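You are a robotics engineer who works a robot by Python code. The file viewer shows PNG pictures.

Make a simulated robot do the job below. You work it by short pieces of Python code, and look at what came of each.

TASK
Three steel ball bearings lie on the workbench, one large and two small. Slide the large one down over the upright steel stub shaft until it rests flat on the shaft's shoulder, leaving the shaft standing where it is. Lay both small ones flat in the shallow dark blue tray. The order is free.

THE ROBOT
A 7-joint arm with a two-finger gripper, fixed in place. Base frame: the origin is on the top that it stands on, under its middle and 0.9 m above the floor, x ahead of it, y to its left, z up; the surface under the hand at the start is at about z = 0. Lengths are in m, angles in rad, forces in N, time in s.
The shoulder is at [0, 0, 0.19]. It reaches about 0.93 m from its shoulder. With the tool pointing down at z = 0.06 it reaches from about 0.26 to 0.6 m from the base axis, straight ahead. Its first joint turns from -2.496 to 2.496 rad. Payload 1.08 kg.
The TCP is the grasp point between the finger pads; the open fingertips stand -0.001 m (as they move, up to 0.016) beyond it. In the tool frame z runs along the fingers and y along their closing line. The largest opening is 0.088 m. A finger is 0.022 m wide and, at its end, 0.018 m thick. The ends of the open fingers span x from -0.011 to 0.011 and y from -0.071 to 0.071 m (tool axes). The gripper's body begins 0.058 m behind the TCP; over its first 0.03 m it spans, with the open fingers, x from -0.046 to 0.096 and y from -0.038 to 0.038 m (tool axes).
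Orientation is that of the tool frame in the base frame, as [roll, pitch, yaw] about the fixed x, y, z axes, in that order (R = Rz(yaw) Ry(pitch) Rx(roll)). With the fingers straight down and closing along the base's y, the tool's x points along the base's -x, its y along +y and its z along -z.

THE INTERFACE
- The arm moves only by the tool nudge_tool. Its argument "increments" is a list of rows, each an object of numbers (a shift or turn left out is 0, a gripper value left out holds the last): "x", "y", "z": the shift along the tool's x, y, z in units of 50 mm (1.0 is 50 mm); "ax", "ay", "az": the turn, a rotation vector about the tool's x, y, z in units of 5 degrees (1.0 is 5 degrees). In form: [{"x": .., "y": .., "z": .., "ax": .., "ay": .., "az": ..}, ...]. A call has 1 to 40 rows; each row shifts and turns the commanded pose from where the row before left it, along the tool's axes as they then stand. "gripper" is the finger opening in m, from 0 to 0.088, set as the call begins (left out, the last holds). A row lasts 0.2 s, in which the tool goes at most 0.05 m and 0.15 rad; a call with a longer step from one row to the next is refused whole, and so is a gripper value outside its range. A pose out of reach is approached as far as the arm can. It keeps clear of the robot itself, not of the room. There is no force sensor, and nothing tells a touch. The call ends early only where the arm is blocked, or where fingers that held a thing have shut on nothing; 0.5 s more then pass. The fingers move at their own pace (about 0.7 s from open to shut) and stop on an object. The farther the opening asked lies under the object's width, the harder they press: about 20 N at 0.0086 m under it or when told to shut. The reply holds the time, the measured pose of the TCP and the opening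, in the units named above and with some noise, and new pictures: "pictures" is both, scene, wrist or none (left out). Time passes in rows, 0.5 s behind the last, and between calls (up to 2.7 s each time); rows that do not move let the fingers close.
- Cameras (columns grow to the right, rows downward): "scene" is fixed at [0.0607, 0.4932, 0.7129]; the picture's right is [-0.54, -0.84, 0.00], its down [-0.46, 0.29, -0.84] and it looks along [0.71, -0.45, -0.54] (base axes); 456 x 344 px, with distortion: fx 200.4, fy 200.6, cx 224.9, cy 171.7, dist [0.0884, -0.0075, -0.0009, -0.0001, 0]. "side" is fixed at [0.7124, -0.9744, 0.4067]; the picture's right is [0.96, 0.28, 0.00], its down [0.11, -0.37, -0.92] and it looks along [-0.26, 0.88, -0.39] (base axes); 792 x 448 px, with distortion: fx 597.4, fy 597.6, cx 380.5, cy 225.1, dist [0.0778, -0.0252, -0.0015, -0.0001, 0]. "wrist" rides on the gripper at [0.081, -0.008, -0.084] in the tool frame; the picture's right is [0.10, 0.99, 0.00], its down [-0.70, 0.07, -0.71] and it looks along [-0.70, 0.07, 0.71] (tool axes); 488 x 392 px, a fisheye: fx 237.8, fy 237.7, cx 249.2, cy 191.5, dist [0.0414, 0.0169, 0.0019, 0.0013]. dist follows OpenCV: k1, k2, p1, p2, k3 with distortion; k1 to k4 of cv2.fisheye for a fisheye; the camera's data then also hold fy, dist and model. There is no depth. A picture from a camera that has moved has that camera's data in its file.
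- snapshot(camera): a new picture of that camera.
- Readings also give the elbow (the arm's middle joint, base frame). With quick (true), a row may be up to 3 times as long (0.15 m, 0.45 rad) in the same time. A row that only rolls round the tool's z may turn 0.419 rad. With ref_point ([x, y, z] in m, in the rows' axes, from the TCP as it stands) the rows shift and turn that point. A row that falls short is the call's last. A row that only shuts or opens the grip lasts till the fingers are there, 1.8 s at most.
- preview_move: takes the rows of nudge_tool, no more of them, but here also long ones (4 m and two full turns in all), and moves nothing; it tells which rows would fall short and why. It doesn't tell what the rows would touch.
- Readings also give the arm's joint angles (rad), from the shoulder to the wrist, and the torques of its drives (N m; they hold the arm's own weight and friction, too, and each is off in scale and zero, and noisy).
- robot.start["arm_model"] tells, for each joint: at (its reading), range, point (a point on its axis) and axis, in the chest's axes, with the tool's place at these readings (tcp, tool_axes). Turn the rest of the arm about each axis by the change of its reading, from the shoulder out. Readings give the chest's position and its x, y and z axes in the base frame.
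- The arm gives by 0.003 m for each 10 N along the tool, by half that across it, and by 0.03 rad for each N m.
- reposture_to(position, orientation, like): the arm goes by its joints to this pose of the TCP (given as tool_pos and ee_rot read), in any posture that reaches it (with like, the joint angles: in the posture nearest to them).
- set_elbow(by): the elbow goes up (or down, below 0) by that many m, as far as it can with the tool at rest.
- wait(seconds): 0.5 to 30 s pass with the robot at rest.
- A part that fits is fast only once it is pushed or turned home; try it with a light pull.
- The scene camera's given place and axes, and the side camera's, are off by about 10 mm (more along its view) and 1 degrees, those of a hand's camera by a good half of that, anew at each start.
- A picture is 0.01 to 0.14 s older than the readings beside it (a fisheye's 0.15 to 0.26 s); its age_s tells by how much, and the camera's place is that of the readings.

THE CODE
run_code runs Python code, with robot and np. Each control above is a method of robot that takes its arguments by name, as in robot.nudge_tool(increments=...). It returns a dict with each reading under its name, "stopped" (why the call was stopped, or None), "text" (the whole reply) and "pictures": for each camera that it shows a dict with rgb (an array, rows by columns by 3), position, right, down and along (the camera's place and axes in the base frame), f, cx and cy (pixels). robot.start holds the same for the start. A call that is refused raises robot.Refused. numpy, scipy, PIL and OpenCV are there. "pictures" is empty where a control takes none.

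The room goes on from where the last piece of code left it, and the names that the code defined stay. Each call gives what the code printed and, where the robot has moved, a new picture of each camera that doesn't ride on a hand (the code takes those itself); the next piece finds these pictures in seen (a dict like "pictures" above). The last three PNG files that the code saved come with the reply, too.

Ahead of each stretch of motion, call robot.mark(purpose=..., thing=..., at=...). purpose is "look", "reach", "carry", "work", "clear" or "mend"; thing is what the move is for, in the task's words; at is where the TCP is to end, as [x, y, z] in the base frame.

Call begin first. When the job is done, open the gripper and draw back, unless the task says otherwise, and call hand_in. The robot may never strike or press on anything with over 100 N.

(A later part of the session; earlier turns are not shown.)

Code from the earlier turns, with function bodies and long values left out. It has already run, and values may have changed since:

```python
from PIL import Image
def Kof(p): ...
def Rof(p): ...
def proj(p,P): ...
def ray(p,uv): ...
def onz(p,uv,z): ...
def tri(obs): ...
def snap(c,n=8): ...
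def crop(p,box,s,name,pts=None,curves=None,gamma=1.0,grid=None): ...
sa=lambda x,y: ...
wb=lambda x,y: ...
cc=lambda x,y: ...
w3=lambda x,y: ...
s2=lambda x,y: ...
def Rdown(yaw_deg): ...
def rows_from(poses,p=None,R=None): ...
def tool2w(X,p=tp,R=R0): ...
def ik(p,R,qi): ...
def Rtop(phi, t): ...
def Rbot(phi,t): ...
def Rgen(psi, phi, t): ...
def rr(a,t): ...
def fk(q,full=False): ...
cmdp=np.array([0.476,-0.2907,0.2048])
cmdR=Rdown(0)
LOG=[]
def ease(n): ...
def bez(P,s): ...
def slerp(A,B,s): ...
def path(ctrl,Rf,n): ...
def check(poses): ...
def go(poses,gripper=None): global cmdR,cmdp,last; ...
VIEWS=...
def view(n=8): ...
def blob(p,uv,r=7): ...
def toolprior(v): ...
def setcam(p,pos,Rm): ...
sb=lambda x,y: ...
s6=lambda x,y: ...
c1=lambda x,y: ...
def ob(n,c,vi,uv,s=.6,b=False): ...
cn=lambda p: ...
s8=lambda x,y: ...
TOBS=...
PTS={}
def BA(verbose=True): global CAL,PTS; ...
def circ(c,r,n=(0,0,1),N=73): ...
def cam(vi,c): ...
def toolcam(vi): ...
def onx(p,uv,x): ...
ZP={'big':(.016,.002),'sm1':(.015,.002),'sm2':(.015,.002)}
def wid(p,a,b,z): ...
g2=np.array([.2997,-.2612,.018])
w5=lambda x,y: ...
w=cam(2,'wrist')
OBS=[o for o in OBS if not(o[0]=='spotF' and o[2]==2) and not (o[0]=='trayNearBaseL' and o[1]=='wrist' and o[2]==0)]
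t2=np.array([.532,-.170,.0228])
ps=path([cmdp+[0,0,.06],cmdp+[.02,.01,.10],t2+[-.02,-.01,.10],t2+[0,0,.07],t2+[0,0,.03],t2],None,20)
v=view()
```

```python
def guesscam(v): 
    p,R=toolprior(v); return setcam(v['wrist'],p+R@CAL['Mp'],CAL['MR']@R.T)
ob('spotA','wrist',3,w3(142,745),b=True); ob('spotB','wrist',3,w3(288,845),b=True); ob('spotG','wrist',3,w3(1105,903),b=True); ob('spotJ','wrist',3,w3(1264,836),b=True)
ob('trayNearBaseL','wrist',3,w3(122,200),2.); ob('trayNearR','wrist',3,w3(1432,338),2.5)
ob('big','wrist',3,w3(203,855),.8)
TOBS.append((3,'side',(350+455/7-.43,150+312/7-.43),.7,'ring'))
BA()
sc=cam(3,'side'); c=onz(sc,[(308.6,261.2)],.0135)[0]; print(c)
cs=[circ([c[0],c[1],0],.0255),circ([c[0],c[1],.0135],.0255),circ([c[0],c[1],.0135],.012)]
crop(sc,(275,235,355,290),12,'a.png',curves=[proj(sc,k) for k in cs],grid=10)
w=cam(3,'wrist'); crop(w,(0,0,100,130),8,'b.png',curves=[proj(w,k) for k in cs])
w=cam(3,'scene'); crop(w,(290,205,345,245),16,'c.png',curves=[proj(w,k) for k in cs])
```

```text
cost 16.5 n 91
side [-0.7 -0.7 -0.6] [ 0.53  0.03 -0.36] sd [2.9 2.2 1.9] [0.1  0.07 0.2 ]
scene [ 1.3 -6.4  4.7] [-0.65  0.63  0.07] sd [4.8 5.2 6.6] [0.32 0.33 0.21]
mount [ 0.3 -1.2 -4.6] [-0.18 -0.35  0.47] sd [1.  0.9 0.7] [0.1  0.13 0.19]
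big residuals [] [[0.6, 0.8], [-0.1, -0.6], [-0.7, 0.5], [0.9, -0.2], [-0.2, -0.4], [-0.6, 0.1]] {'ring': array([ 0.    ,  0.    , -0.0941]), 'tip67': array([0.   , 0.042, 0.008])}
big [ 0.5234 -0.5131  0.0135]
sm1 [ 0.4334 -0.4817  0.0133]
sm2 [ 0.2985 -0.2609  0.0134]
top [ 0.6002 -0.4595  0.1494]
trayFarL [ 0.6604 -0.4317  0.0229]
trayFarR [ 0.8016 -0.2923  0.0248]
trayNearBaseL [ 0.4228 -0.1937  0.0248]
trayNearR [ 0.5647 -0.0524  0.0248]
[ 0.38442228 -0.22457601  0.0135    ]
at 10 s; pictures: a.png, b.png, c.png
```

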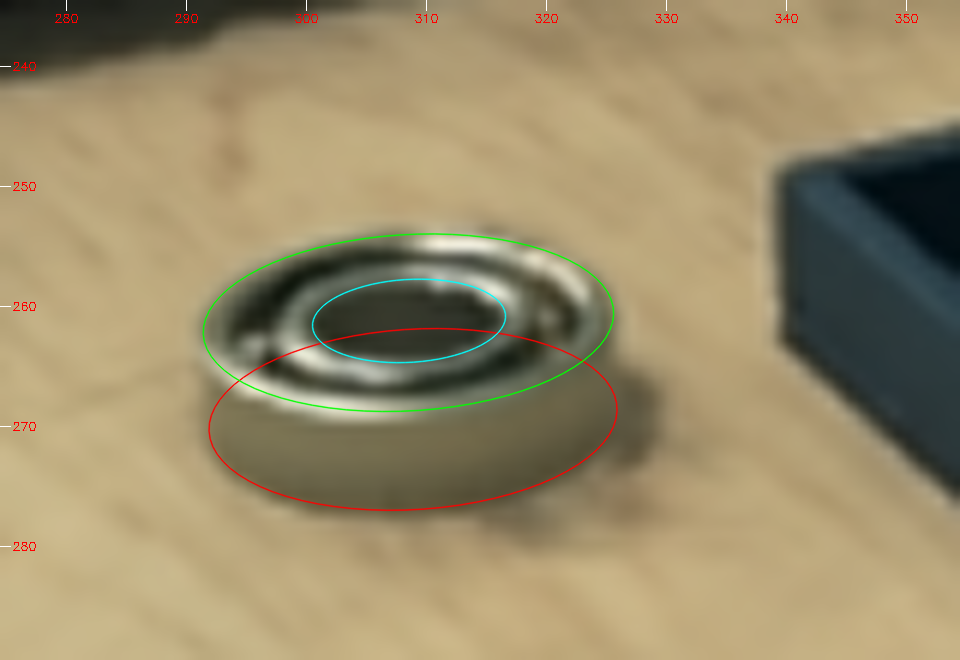

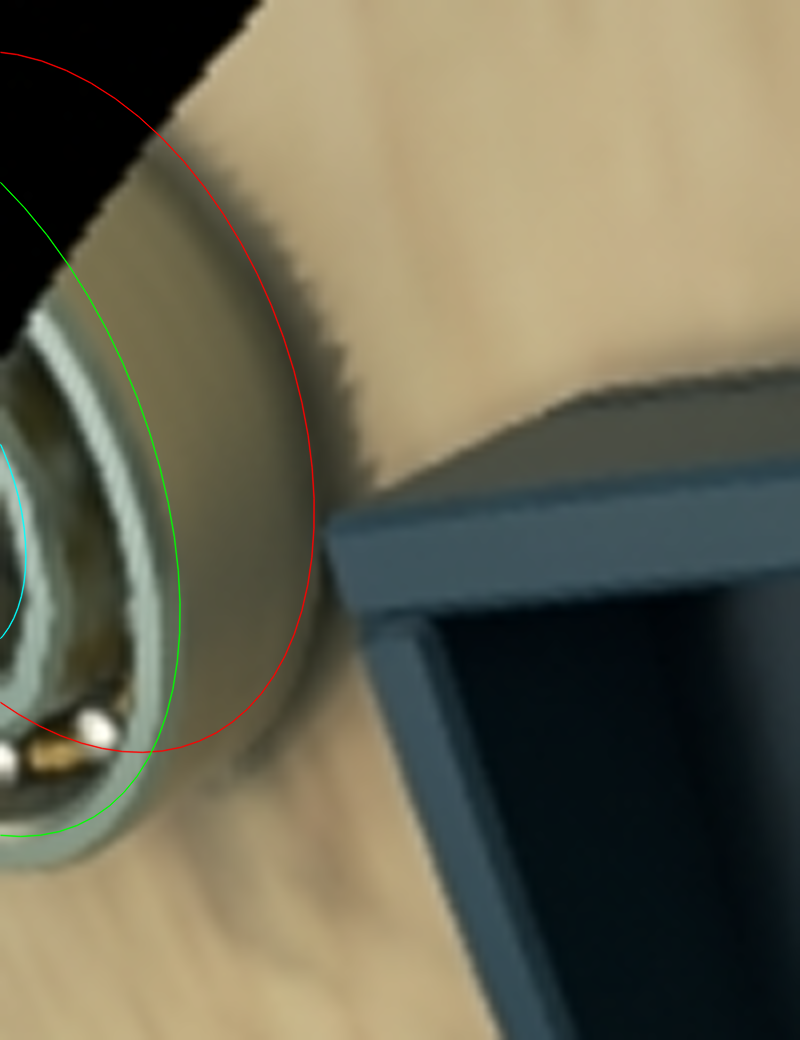

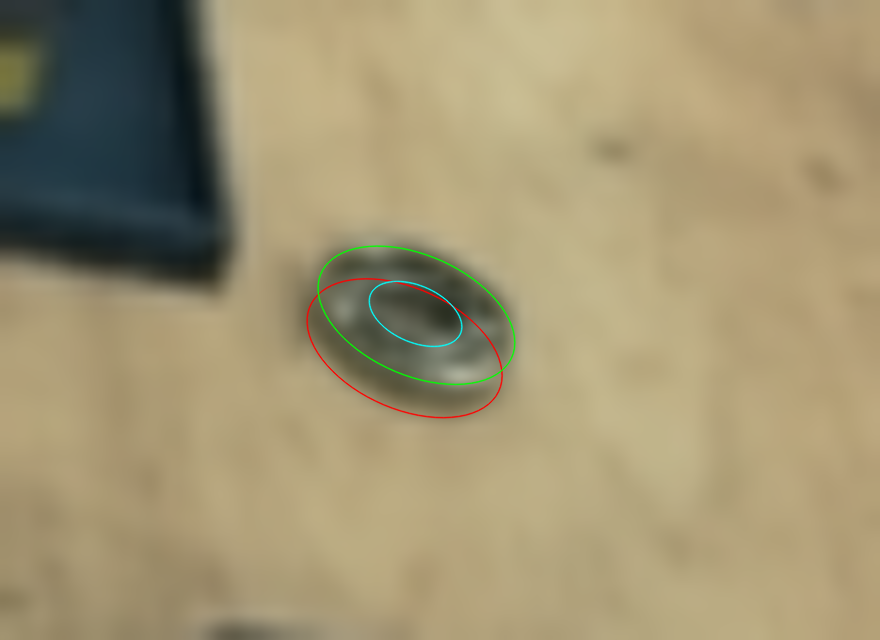

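```python
g2=np.array([.3848,-.2262,.017])
sm=lambda s,a,b:(lambda u:u*u*(3-2*u))(np.clip((s-a)/(b-a),0,1))
lin=lambda s,a,b:np.clip((s-a)/(b-a),0,1)
robot.mark(purpose='mend',thing='small ball bearing that slipped out',at=g2.tolist())
n=16
pos=[bez([cmdp,cmdp+[0,0,.07],cmdp+[-.03,-.01,.08],g2+[.01,0,.085],g2+[0,0,.06],g2+[0,0,.03]],s) for s in ease(n)]
def trap(n,k=3):
    w=np.minimum(np.minimum(np.arange(1,n+1),np.arange(n,0,-1))-.5,k); return np.cumsum(w)/w.sum()
ps=[(p,Rdown(-45-90*s)) for p,s in zip(pos,trap(n,4))]; check(ps)
go(ps,gripper=.063)
v=view()
w=guesscam(v); c=g2
cs=[circ([c[0],c[1],0],.0255),circ([c[0],c[1],.0135],.0255),circ([c[0],c[1],.0135],.012)]
crop(w,(0,0,488,392),3,'a.png',pts=proj(w,[PTS[n] for n in PTS]))
crop(w,(195,85,305,195),9,'b.png',curves=[proj(w,k) for k in cs],grid=10)
crop(v['side'],(250,130,390,290),7,'c.png',grid=10,gamma=.7)
```

```text
max step 0.0263 max turn 0.131 every row is in reach
t: 13.6
tool_pos: [0.3838, -0.2268, 0.0466]
ee_rot: [-3.141, -0.001, 0.785]
gripper_width: 0.0645
joint angles: [0.597, 0.344, -0.068, 0.382, 0.134, 0.194, 1.768]
joint torques: [-0.55, -9.6, 0.38, -2.1, 0.07, -0.13, -0.08]
elbow: [0.3071, -0.1759, 0.4216]
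joints allow a turn about the tool's z of: [1.222, -4.887]
chest position: [-0.0, -0.0001, 0.2754]
chest axes: [[1.0, 0.0, 0.0], [0.0, 1.0, 0.0], [0.0, 0.0, 1.0]]
stopped None cmd [ 0.3848 -0.2262  0.047 ] err mm [-1.  -0.6 -0.4] rot err deg [ 0.06 -0.02 -0.02]
view 4
at 14 s; pictures: scene, side, a.png, b.png, c.png
```

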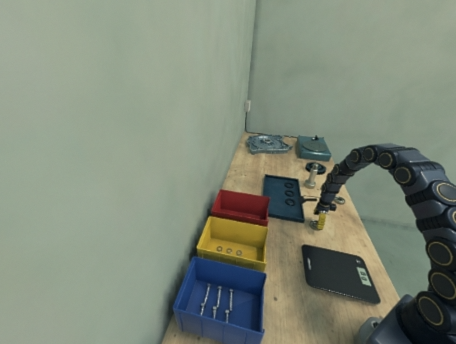

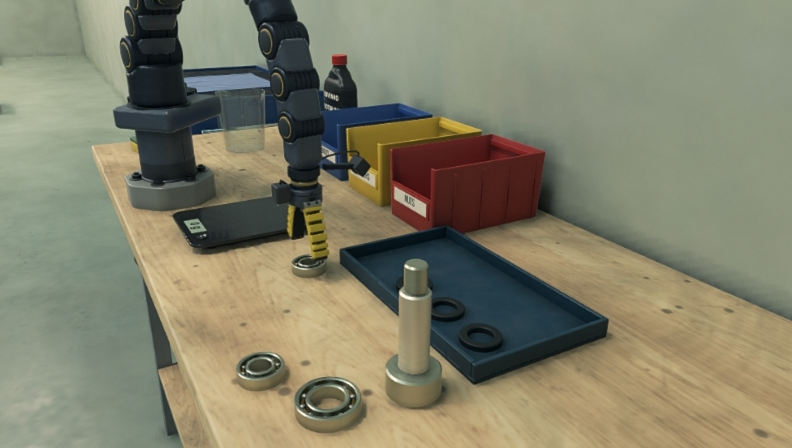

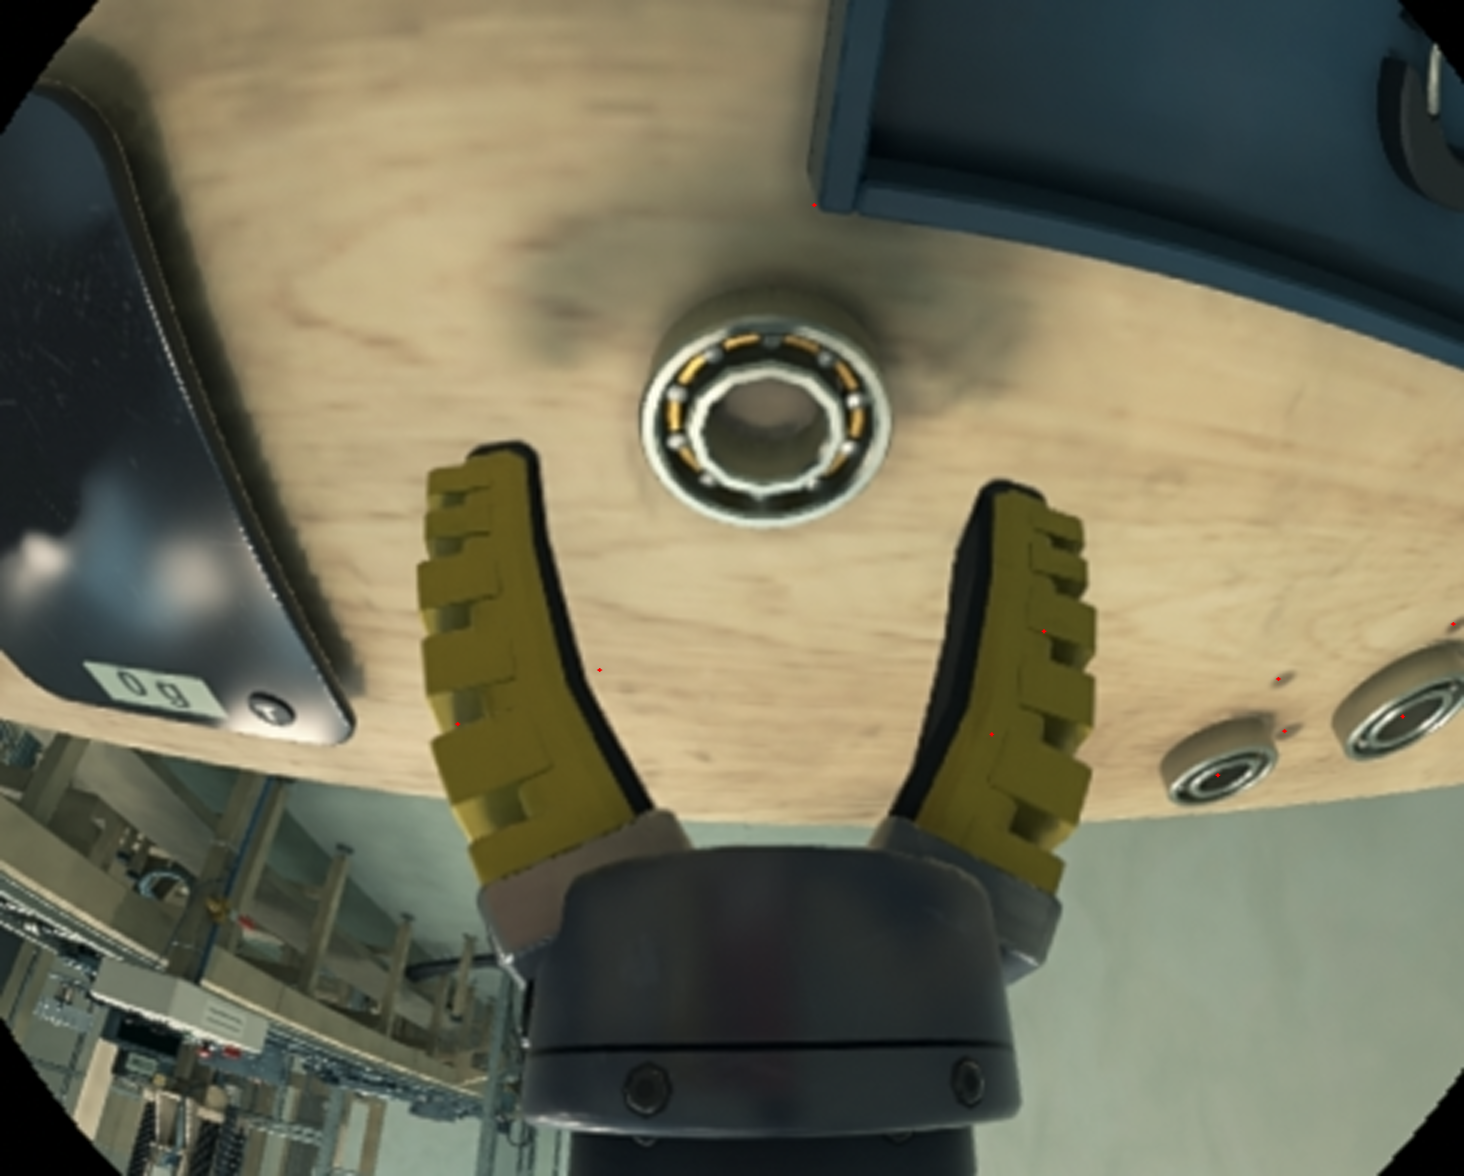

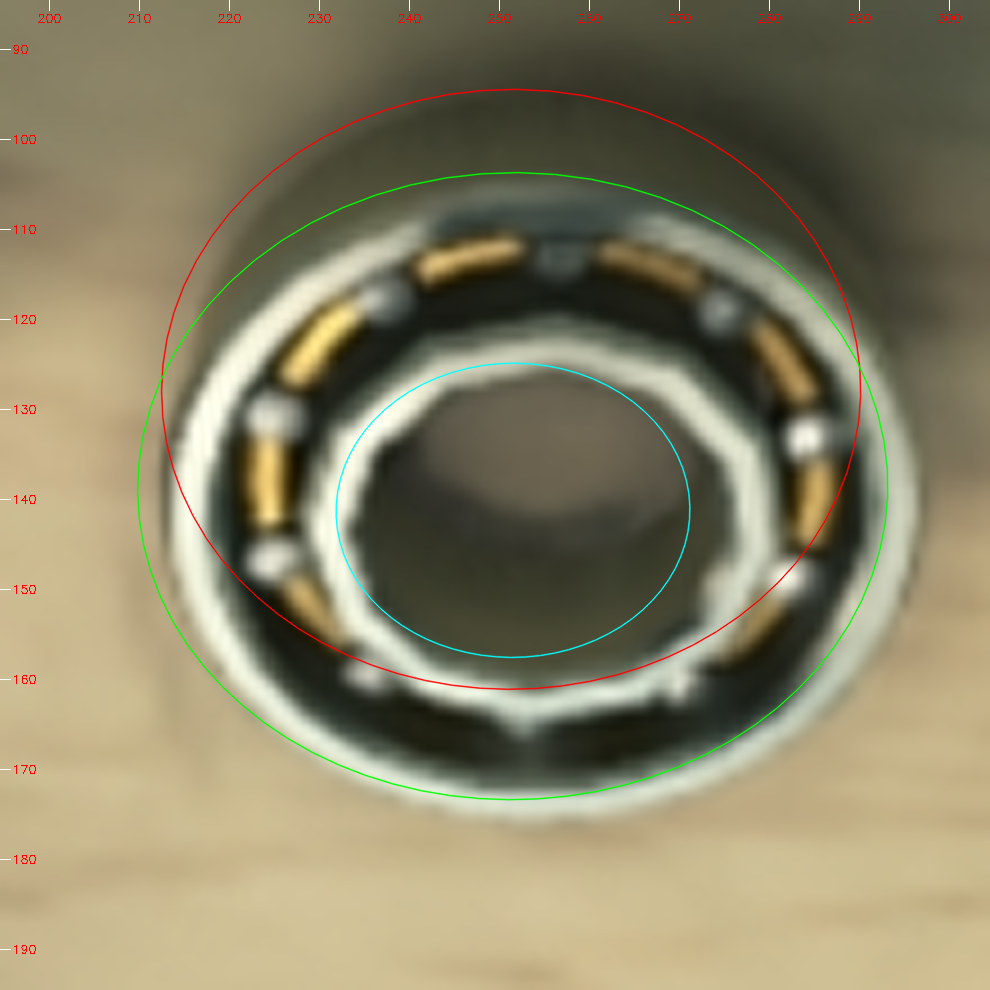

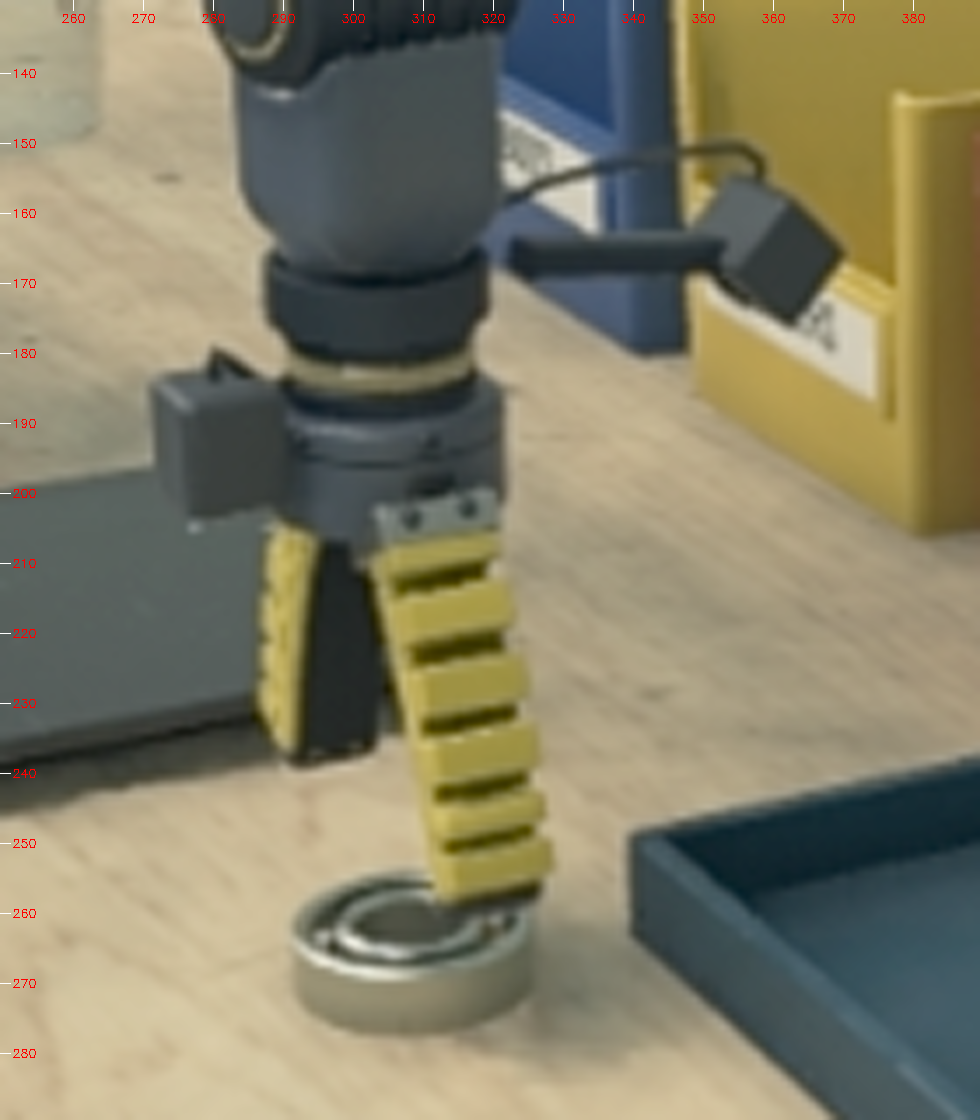

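```python
ob('spotA','wrist',4,w3(1283,679),b=True); ob('spotC','wrist',4,w3(1289,732),b=True); ob('sm1','wrist',4,w3(1222,773),.7); ob('big','wrist',4,w3(1408,716),.8)
ob('trayNearBaseL','wrist',4,w3(818,209),1.5)
ob('sm2b','wrist',4,(254.9,143.3),.6); ob('sm2b','side',3,(308.6,261.4),.5); ZP['sm2b']=(.0135,.0005)
TOBS.append((4,'side',(250+378/7-.43,130+362/7-.43),.7,'ring'))
BA()
print(CAL['tool'][4][0]-cmdp)
g2=np.r_[PTS['sm2b'][:2]-0.7*(CAL['tool'][4][0]-cmdp)[:2],.0172]
robot.mark(purpose='mend',thing='small ball bearing that slipped out',at=g2.tolist())
go(path([g2+[0,0,.012],g2],None,5))
go([(cmdp,cmdR)],gripper=0.0)
v=view()
crop(v['wrist'],(125,90,385,310),5,'a.png',grid=20)
crop(v['side'],(250,170,390,290),8,'b.png',grid=10,gamma=.8)
```

```text
cost 20.0 n 105
side [ 0.6 -0.6 -1.2] [ 0.55  0.06 -0.27] sd [2.5 2.2 1.8] [0.09 0.06 0.18]
scene [ 0.6 -7.3  3.2] [-0.72  0.62  0.14] sd [4.8 5.1 6.5] [0.31 0.33 0.2 ]
mount [-0.3 -1.4 -4.3] [-0.12 -0.36  0.45] sd [0.6 0.6 0.7] [0.08 0.12 0.17]
big residuals [] [[0.4, 0.9], [0.1, -0.7], [-0.7, 0.6], [0.9, -0.1], [-0.1, -0.4], [-0.6, 0.1], [0.2, -0.1]] {'ring': array([-0.    ,  0.    , -0.0936]), 'tip67': array([0.   , 0.042, 0.008])}
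big [ 0.5241 -0.5137  0.0135]
sm1 [ 0.4341 -0.4823  0.013 ]
sm2 [ 0.2988 -0.2616  0.0133]
sm2b [ 0.3854 -0.2277  0.0138]
top [ 0.6008 -0.46    0.1493]
trayFarL [ 0.6608 -0.4322  0.0229]
trayFarR [ 0.8017 -0.2927  0.0248]
trayNearBaseL [ 0.4226 -0.1945  0.0248]
trayNearR [ 0.5647 -0.0534  0.0248]
[-0.00088975 -0.00034603 -0.00057151]
t: 14.8
tool_pos: [0.3841, -0.2275, 0.0176]
ee_rot: [-3.139, -0.001, 0.787]
gripper_width: 0.0645
joint angles: [0.606, 0.372, -0.073, 0.374, 0.129, 0.178, 1.77]
joint torques: [-1.21, -9.28, -0.07, -1.94, 0.2, -0.16, -0.06]
elbow: [0.3116, -0.1846, 0.3952]
joints allow a turn about the tool's z of: [1.222, -4.887]
chest position: [-0.0, -0.0001, 0.2754]
chest axes: [[1.0, 0.0, 0.0], [0.0, 1.0, 0.0], [0.0, 0.0, 1.0]]
stopped None cmd [ 0.386  -0.2275  0.0172] err mm [-1.9  0.   0.4] rot err deg [0.15 0.06 0.09]
t: 15.9
tool_pos: [0.385, -0.2273, 0.0191]
ee_rot: [-3.139, -0.001, 0.787]
gripper_width: 0.0449
joint angles: [0.604, 0.372, -0.073, 0.372, 0.129, 0.178, 1.77]
joint torques: [-0.54, -8.7, 0.33, -1.6, 0.12, -0.13, -0.04]
elbow: [0.3129, -0.1796, 0.3938]
joints allow a turn about the tool's z of: [1.222, -4.887]
chest position: [-0.0, -0.0001, 0.2754]
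chest axes: [[1.0, 0.0, 0.0], [0.0, 1.0, 0.0], [0.0, 0.0, 1.0]]
stopped None cmd [ 0.386  -0.2275  0.0172] err mm [-1.   0.2  1.9] rot err deg [0.15 0.06 0.09]
view 5
at 16 s; pictures: scene, side, a.png, b.png
```

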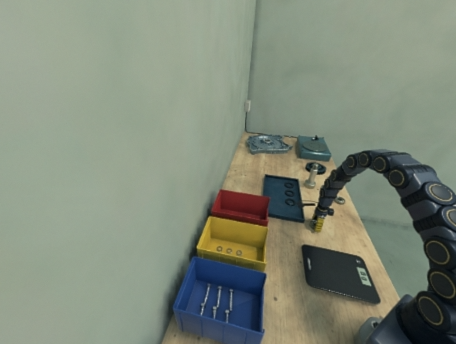

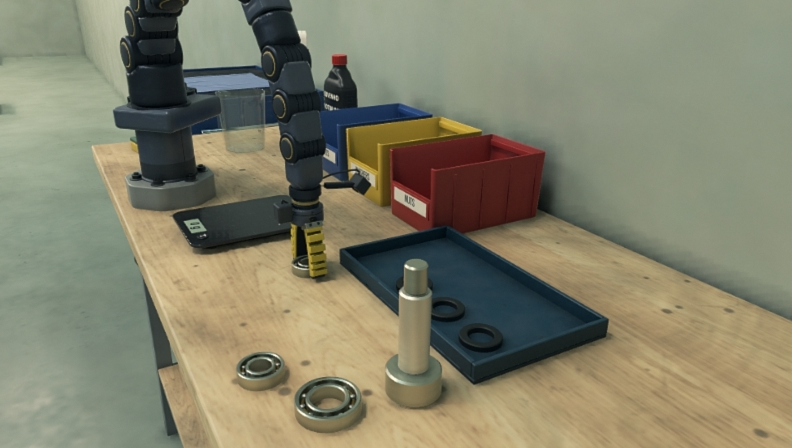

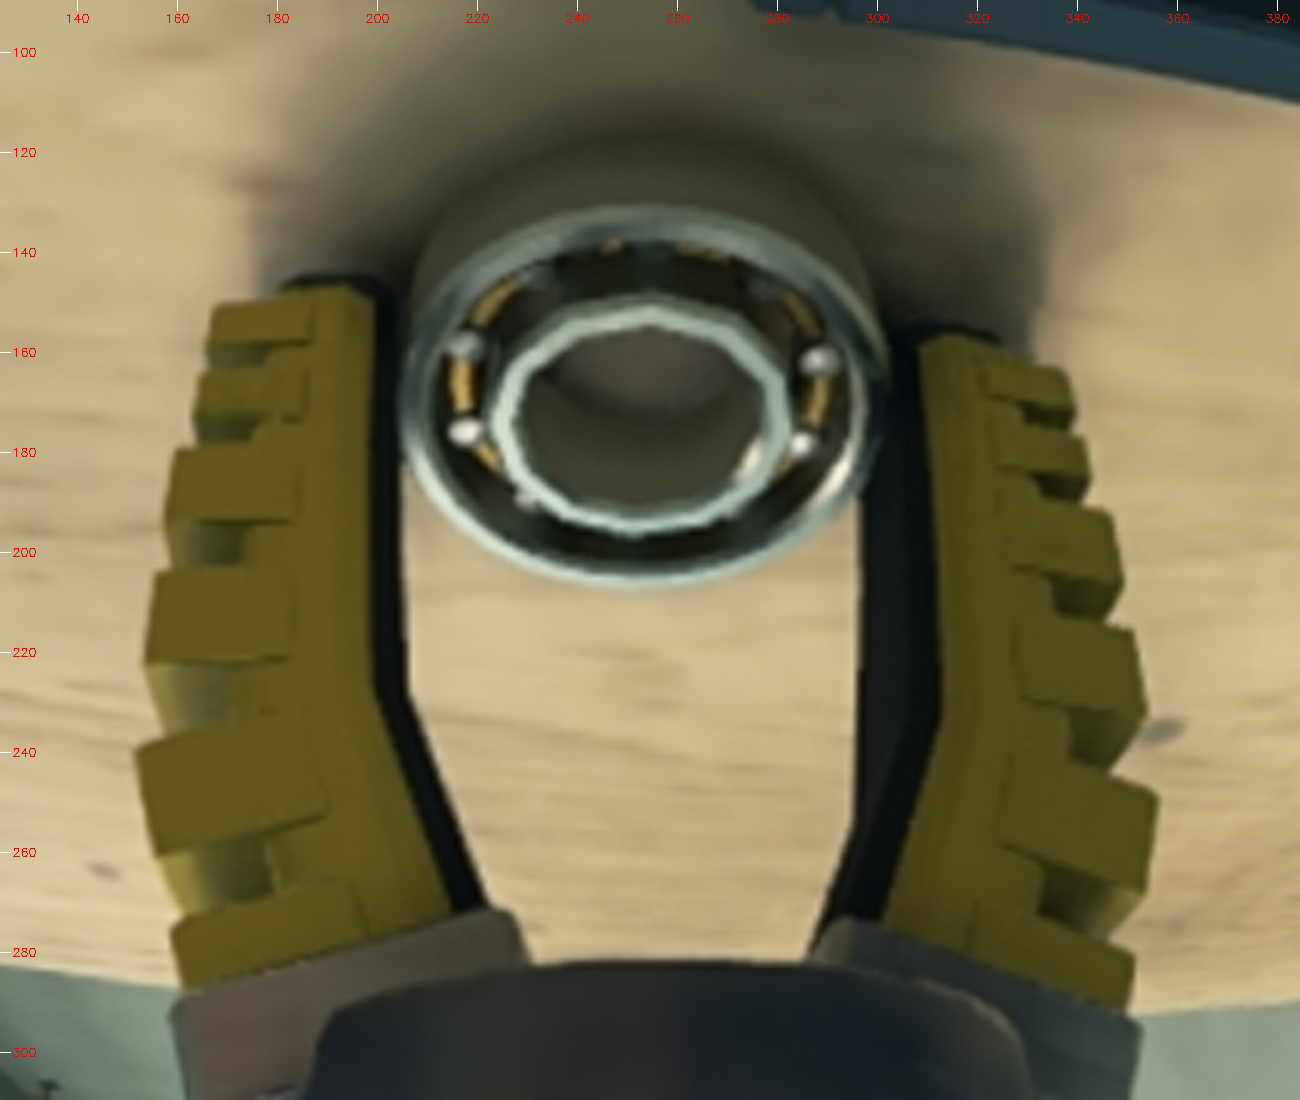

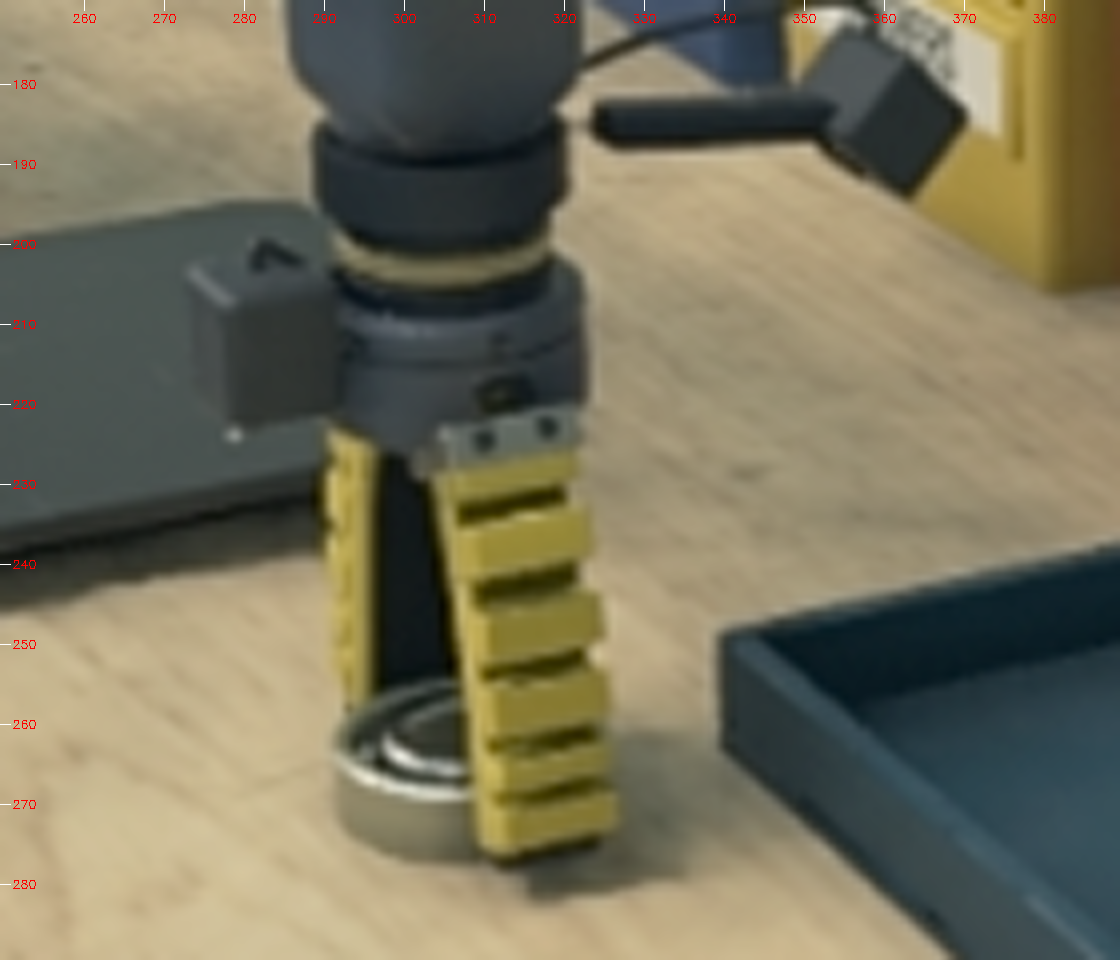

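```python
t2=np.array([.545,-.172,.0228])
robot.mark(purpose='carry',thing='small ball bearing to the dark blue tray',at=t2.tolist())
go(path([cmdp+[0,0,.022]],None,4))
v=view()
a=crop(VIEWS[5]['wrist'],(170,105,330,245),5,None,gamma=.7,grid=10); b=crop(v['wrist'],(170,105,330,245),5,None,gamma=.7,grid=10)
Image.fromarray(np.hstack([a,b])).save('a.png')
crop(v['side'],(250,170,390,290),8,'b.png',grid=10,gamma=.8)
print('finger',onx(toolcam(5),[w5(393,285),w5(399,440),w5(409,690),w5(490,905),w5(890,335),w5(903,480),w5(912,700),w5(855,915)],.010).round(4))
```

```text
t: 17.2
tool_pos: [0.3862, -0.2282, 0.0402]
ee_rot: [-3.139, -0.001, 0.787]
gripper_width: 0.044
joint angles: [0.602, 0.353, -0.072, 0.377, 0.133, 0.192, 1.766]
joint torques: [-0.98, -11.43, 0.19, -3.86, 0.2, -0.19, -0.07]
elbow: [0.3102, -0.1766, 0.415]
joints allow a turn about the tool's z of: [1.222, -4.887]
chest position: [-0.0, -0.0001, 0.2754]
chest axes: [[1.0, 0.0, 0.0], [0.0, 1.0, 0.0], [0.0, 0.0, 1.0]]
stopped None cmd [ 0.386  -0.2275  0.0392] err mm [ 0.2 -0.7  1. ] rot err deg [0.15 0.06 0.09]
view 6
finger [[ 0.01   -0.0261  0.0113]
 [ 0.01   -0.0222 -0.0119]
 [ 0.01   -0.0181 -0.0384]
 [ 0.01   -0.0111 -0.055 ]
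 [ 0.01    0.0254  0.0095]
 [ 0.01    0.0229 -0.0125]
 [ 0.01    0.0195 -0.0369]
 [ 0.01    0.0129 -0.0548]]
at 17 s; pictures: scene, side, a.png, b.png
```

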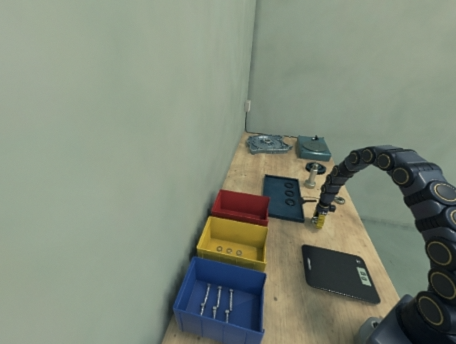

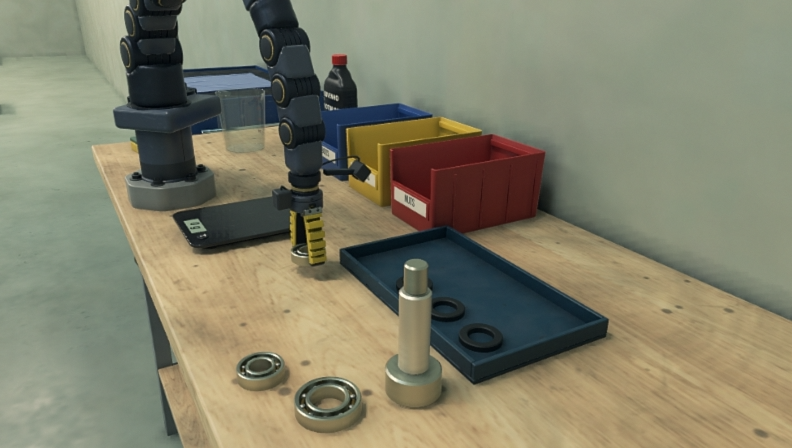

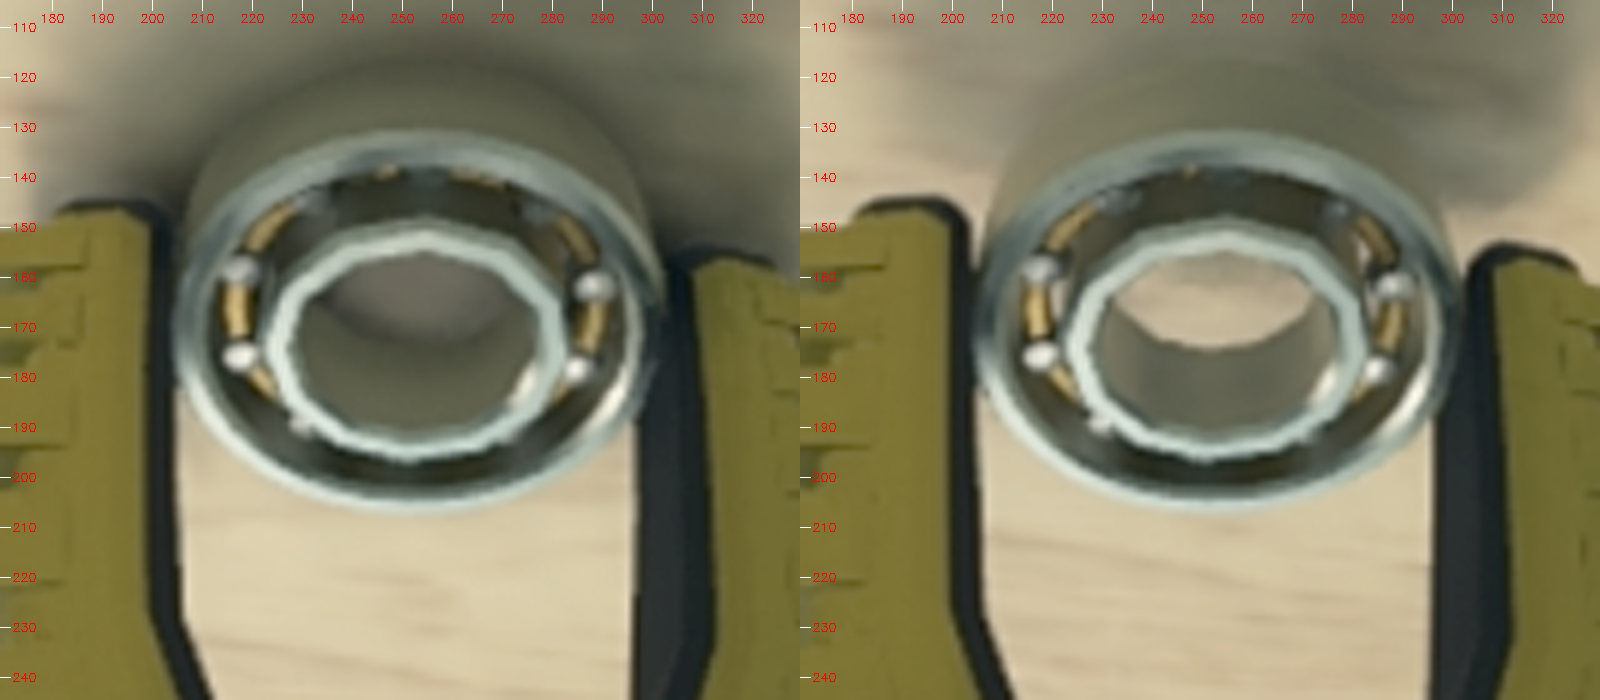

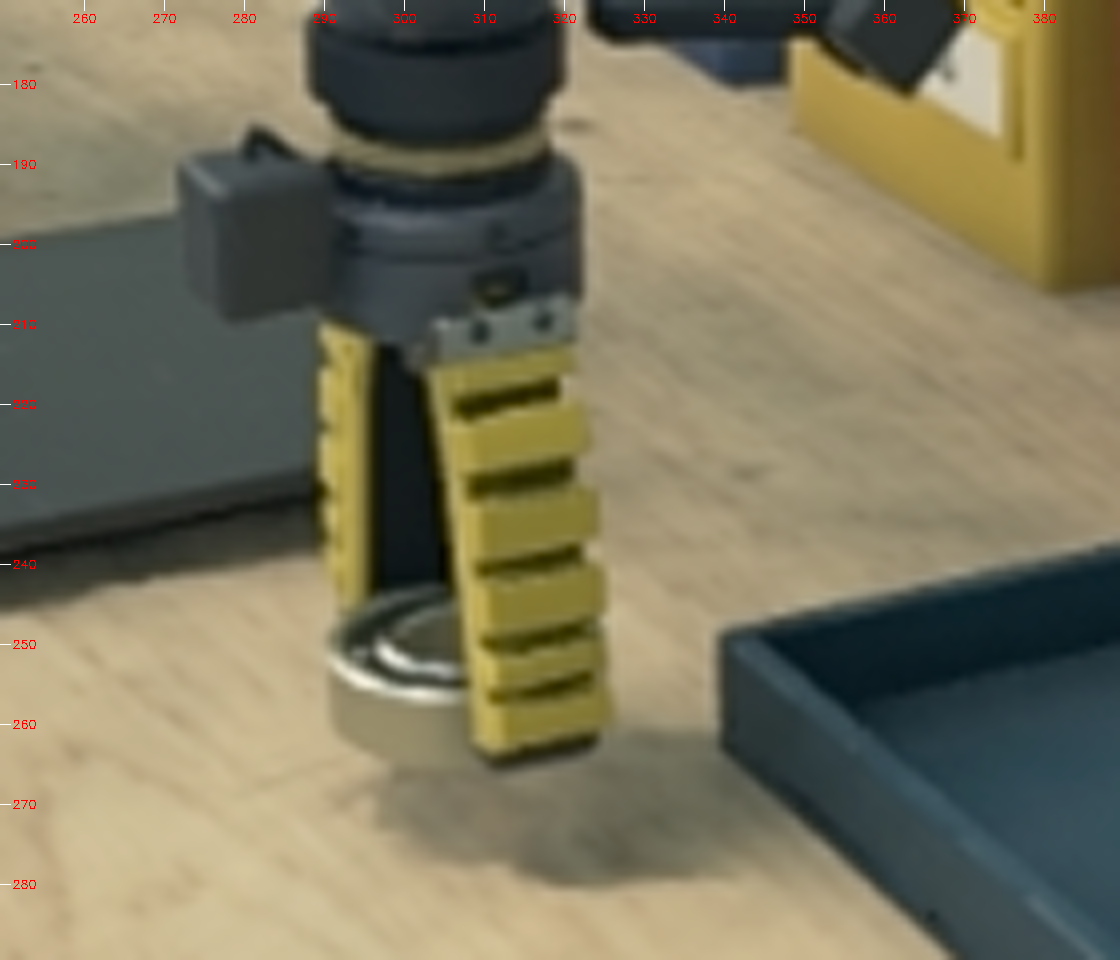

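```python
t2=np.array([.556,-.172,.0228])
robot.mark(purpose='carry',thing='small ball bearing to the dark blue tray',at=t2.tolist())
ps=path([cmdp+[0,0,.04],cmdp+[.02,.006,.04],t2+[-.03,-.01,.055],t2+[0,0,.04],t2+[0,0,.018],t2],None,15); check(ps)
print(np.array([p for p,_ in ps]).round(3))
go(ps)
v=view()
a=crop(VIEWS[6]['wrist'],(170,105,330,245),5,None,gamma=.7,grid=10); b=crop(v['wrist'],(170,105,330,245),5,None,gamma=.7,grid=10)
Image.fromarray(np.hstack([a,b])).save('a.png')
crop(v['side'],(370,170,510,300),8,'b.png',grid=10,gamma=.7)
```

```text
max step 0.0343 max turn 0.0 every row is in reach
[[ 0.386 -0.227  0.042]
 [ 0.387 -0.227  0.049]
 [ 0.39  -0.226  0.057]
 [ 0.399 -0.223  0.065]
 [ 0.417 -0.218  0.071]
 [ 0.444 -0.209  0.073]
 [ 0.477 -0.198  0.072]
 [ 0.508 -0.188  0.067]
 [ 0.532 -0.18   0.059]
 [ 0.546 -0.175  0.05 ]
 [ 0.553 -0.173  0.041]
 [ 0.555 -0.172  0.033]
 [ 0.556 -0.172  0.028]
 [ 0.556 -0.172  0.024]
 [ 0.556 -0.172  0.023]]
t: 20.4
tool_pos: [0.5571, -0.1722, 0.0251]
ee_rot: [3.141, -0.003, 0.784]
gripper_width: 0.0446
joint angles: [0.532, 0.546, -0.159, 0.044, -0.021, 0.442, 2.147]
joint torques: [-0.75, -6.23, -0.24, -0.55, 0.27, 1.26, -0.07]
elbow: [0.3849, -0.1362, 0.3121]
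joints allow a turn about the tool's z of: [1.047, -5.061]
chest position: [-0.0, -0.0001, 0.2754]
chest axes: [[1.0, 0.0, 0.0], [0.0, 1.0, 0.0], [0.0, 0.0, 1.0]]
stopped None cmd [ 0.556  -0.172   0.0228] err mm [ 1.1 -0.2  2.3] rot err deg [ 0.1  -0.15 -0.08]
view 7
at 20 s; pictures: scene, side, a.png, b.png
```

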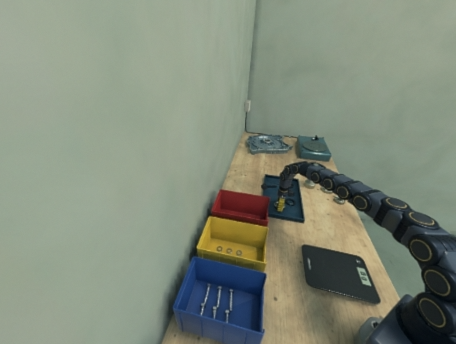

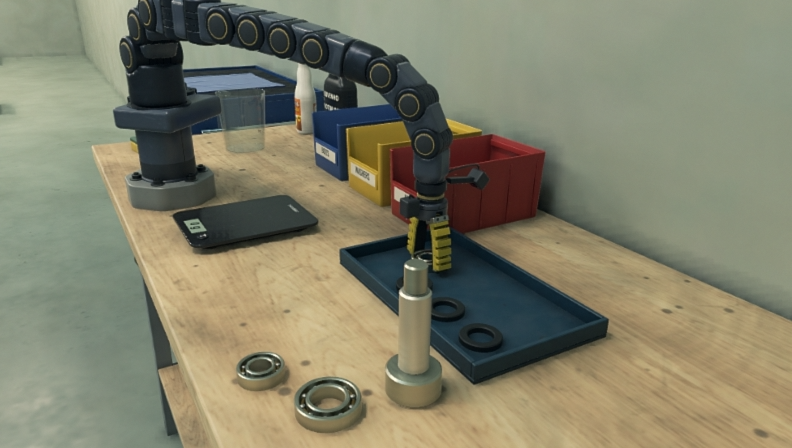

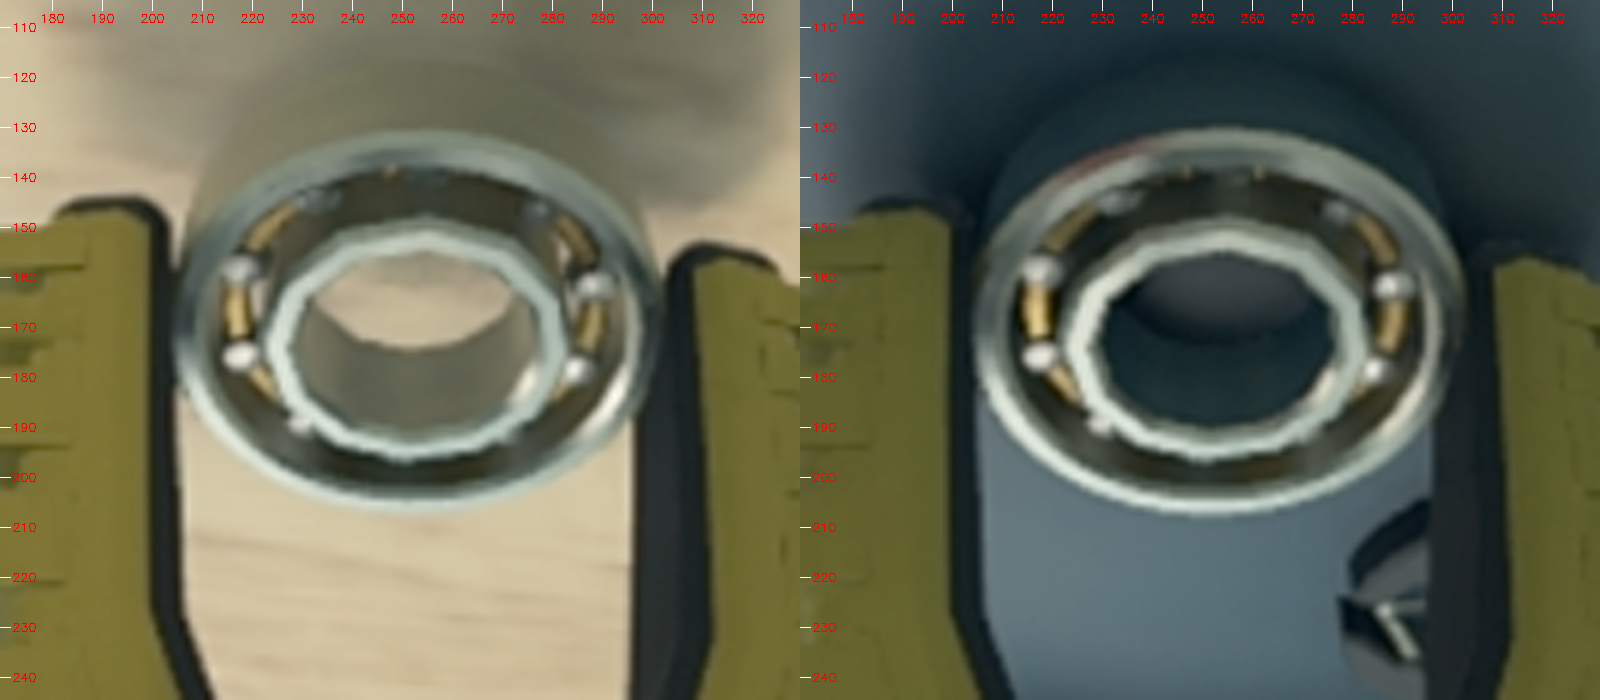

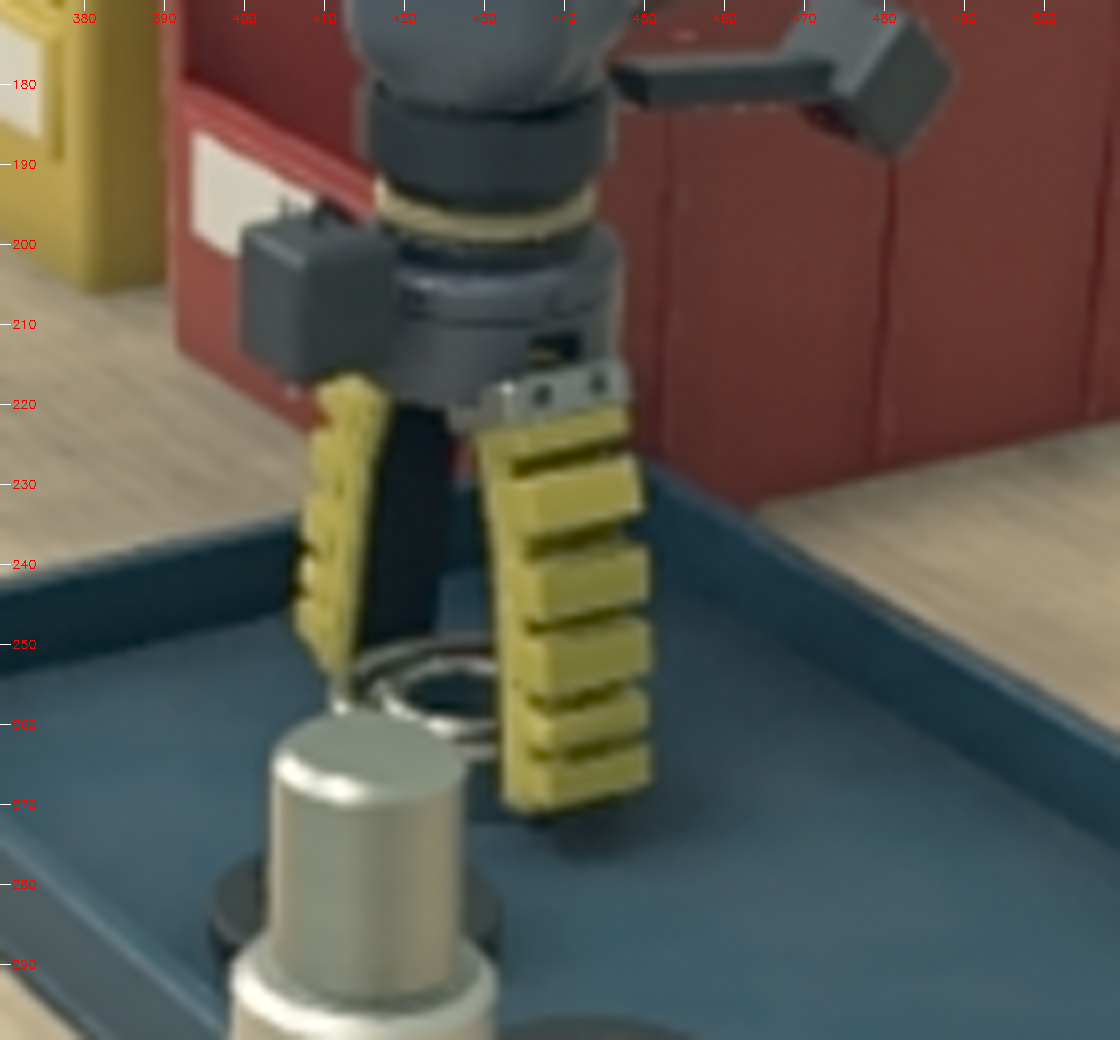

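```python
hd=lambda a:np.array([np.cos(np.radians(a)),np.sin(np.radians(a)),0])
def simq(poses,q):
    out=[]
    for p,R in poses:
        q,e=ik(p,R,q); out.append(np.r_[q,e])
    return np.array(out)
for t in [53]:
  for ph in [-43,-39,-35]:
    g1=np.r_[PTS['sm1'][:2],.019]-.003*hd(ph); h1=g1+[0,0,.035]-.012*hd(ph)
    n=20
    pos=[bez([cmdp,cmdp+[0,0,.07],cmdp+[-.02,-.02,.10],h1+[-.0,.10,.08],h1+[0,0,.04]-.012*hd(ph),h1],s) for s in ease(n)]
    tr=np.r_[0,0,0,trap(n-3,4)]
    ps=[(p,Rgen(-135+(ph-180+135)*s,ph,t*s)) for p,s in zip(pos,tr)]
    t1=np.array([.672,-.255,.026])
    more=[(g1,Rtop(ph,t)),(g1+[0,0,.07],Rtop(ph,t)),(np.array([.53,-.33,.1]),Rtop(-25,t)),(t1+[0,0,.06],Rtop(-13,t)),(t1,Rtop(-13,t))]
    print(t,ph); check(ps+more)
    if ph==-39: print(simq(ps+more,np.array(last['joint angles'])).round(2))
```

```text
53 -43
max step 0.1798 max turn 0.314 every row is in reach
53 -39
max step 0.18 max turn 0.244 every row is in reach
[[ 0.53  0.55 -0.16  0.04 -0.02  0.45  2.15  0.  ]
 [ 0.53  0.54 -0.16  0.04 -0.02  0.45  2.15  0.  ]
 [ 0.54  0.53 -0.16  0.05 -0.01  0.45  2.14  0.  ]
 [ 0.54  0.51 -0.16  0.07  0.01  0.44  2.15  0.  ]
 [ 0.54  0.49 -0.16  0.1   0.02  0.41  2.19  0.  ]
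 [ 0.54  0.45 -0.15  0.15  0.03  0.37  2.23  0.  ]
 [ 0.54  0.41 -0.14  0.2   0.04  0.32  2.3   0.  ]
 [ 0.55  0.38 -0.13  0.24  0.04  0.27  2.37  0.  ]
 [ 0.58  0.36 -0.11  0.28  0.03  0.21  2.41  0.  ]
 [ 0.63  0.34 -0.09  0.31  0.03  0.16  2.44  0.  ]
 [ 0.67  0.34 -0.05  0.33  0.02  0.12  2.44  0.  ]
 [ 0.69  0.34  0.    0.34  0.02  0.08  2.42  0.  ]
 [ 0.66  0.36  0.1   0.34  0.03  0.05  2.36  0.  ]
 [ 0.5   0.37  0.3   0.32  0.07  0.03  2.18  0.  ]
 [ 0.2   0.4   0.54  0.24  0.41  0.07  1.77  0.  ]
 [ 0.04  0.45  0.63  0.19  0.78  0.11  1.56  0.  ]
 [ 0.04  0.47  0.63  0.19  1.13  0.12  1.36  0.  ]
 [ 0.04  0.48  0.63  0.19  1.35  0.13  1.24  0.  ]
 [ 0.04  0.49  0.63  0.19  1.48  0.14  1.19  0.  ]
 [ 0.03  0.5   0.63  0.19  1.51  0.14  1.17  0.  ]
 [ 0.08  0.57  0.56  0.16  1.65  0.16  1.26  0.  ]
 [ 0.16  0.44  0.57  0.22  1.45  0.1   1.13  0.  ]
 [-0.14  0.38  0.63  0.26  1.78  0.07  0.63  0.  ]
 [ 0.28  0.5   0.09  0.17  1.3   0.06  1.69  0.  ]
 [ 0.24  0.57  0.11  0.12  1.36  0.07  1.66  0.  ]]
53 -35
max step 0.1802 max turn 0.209 every row is in reach
at 20 s; pictures: scene, side
```

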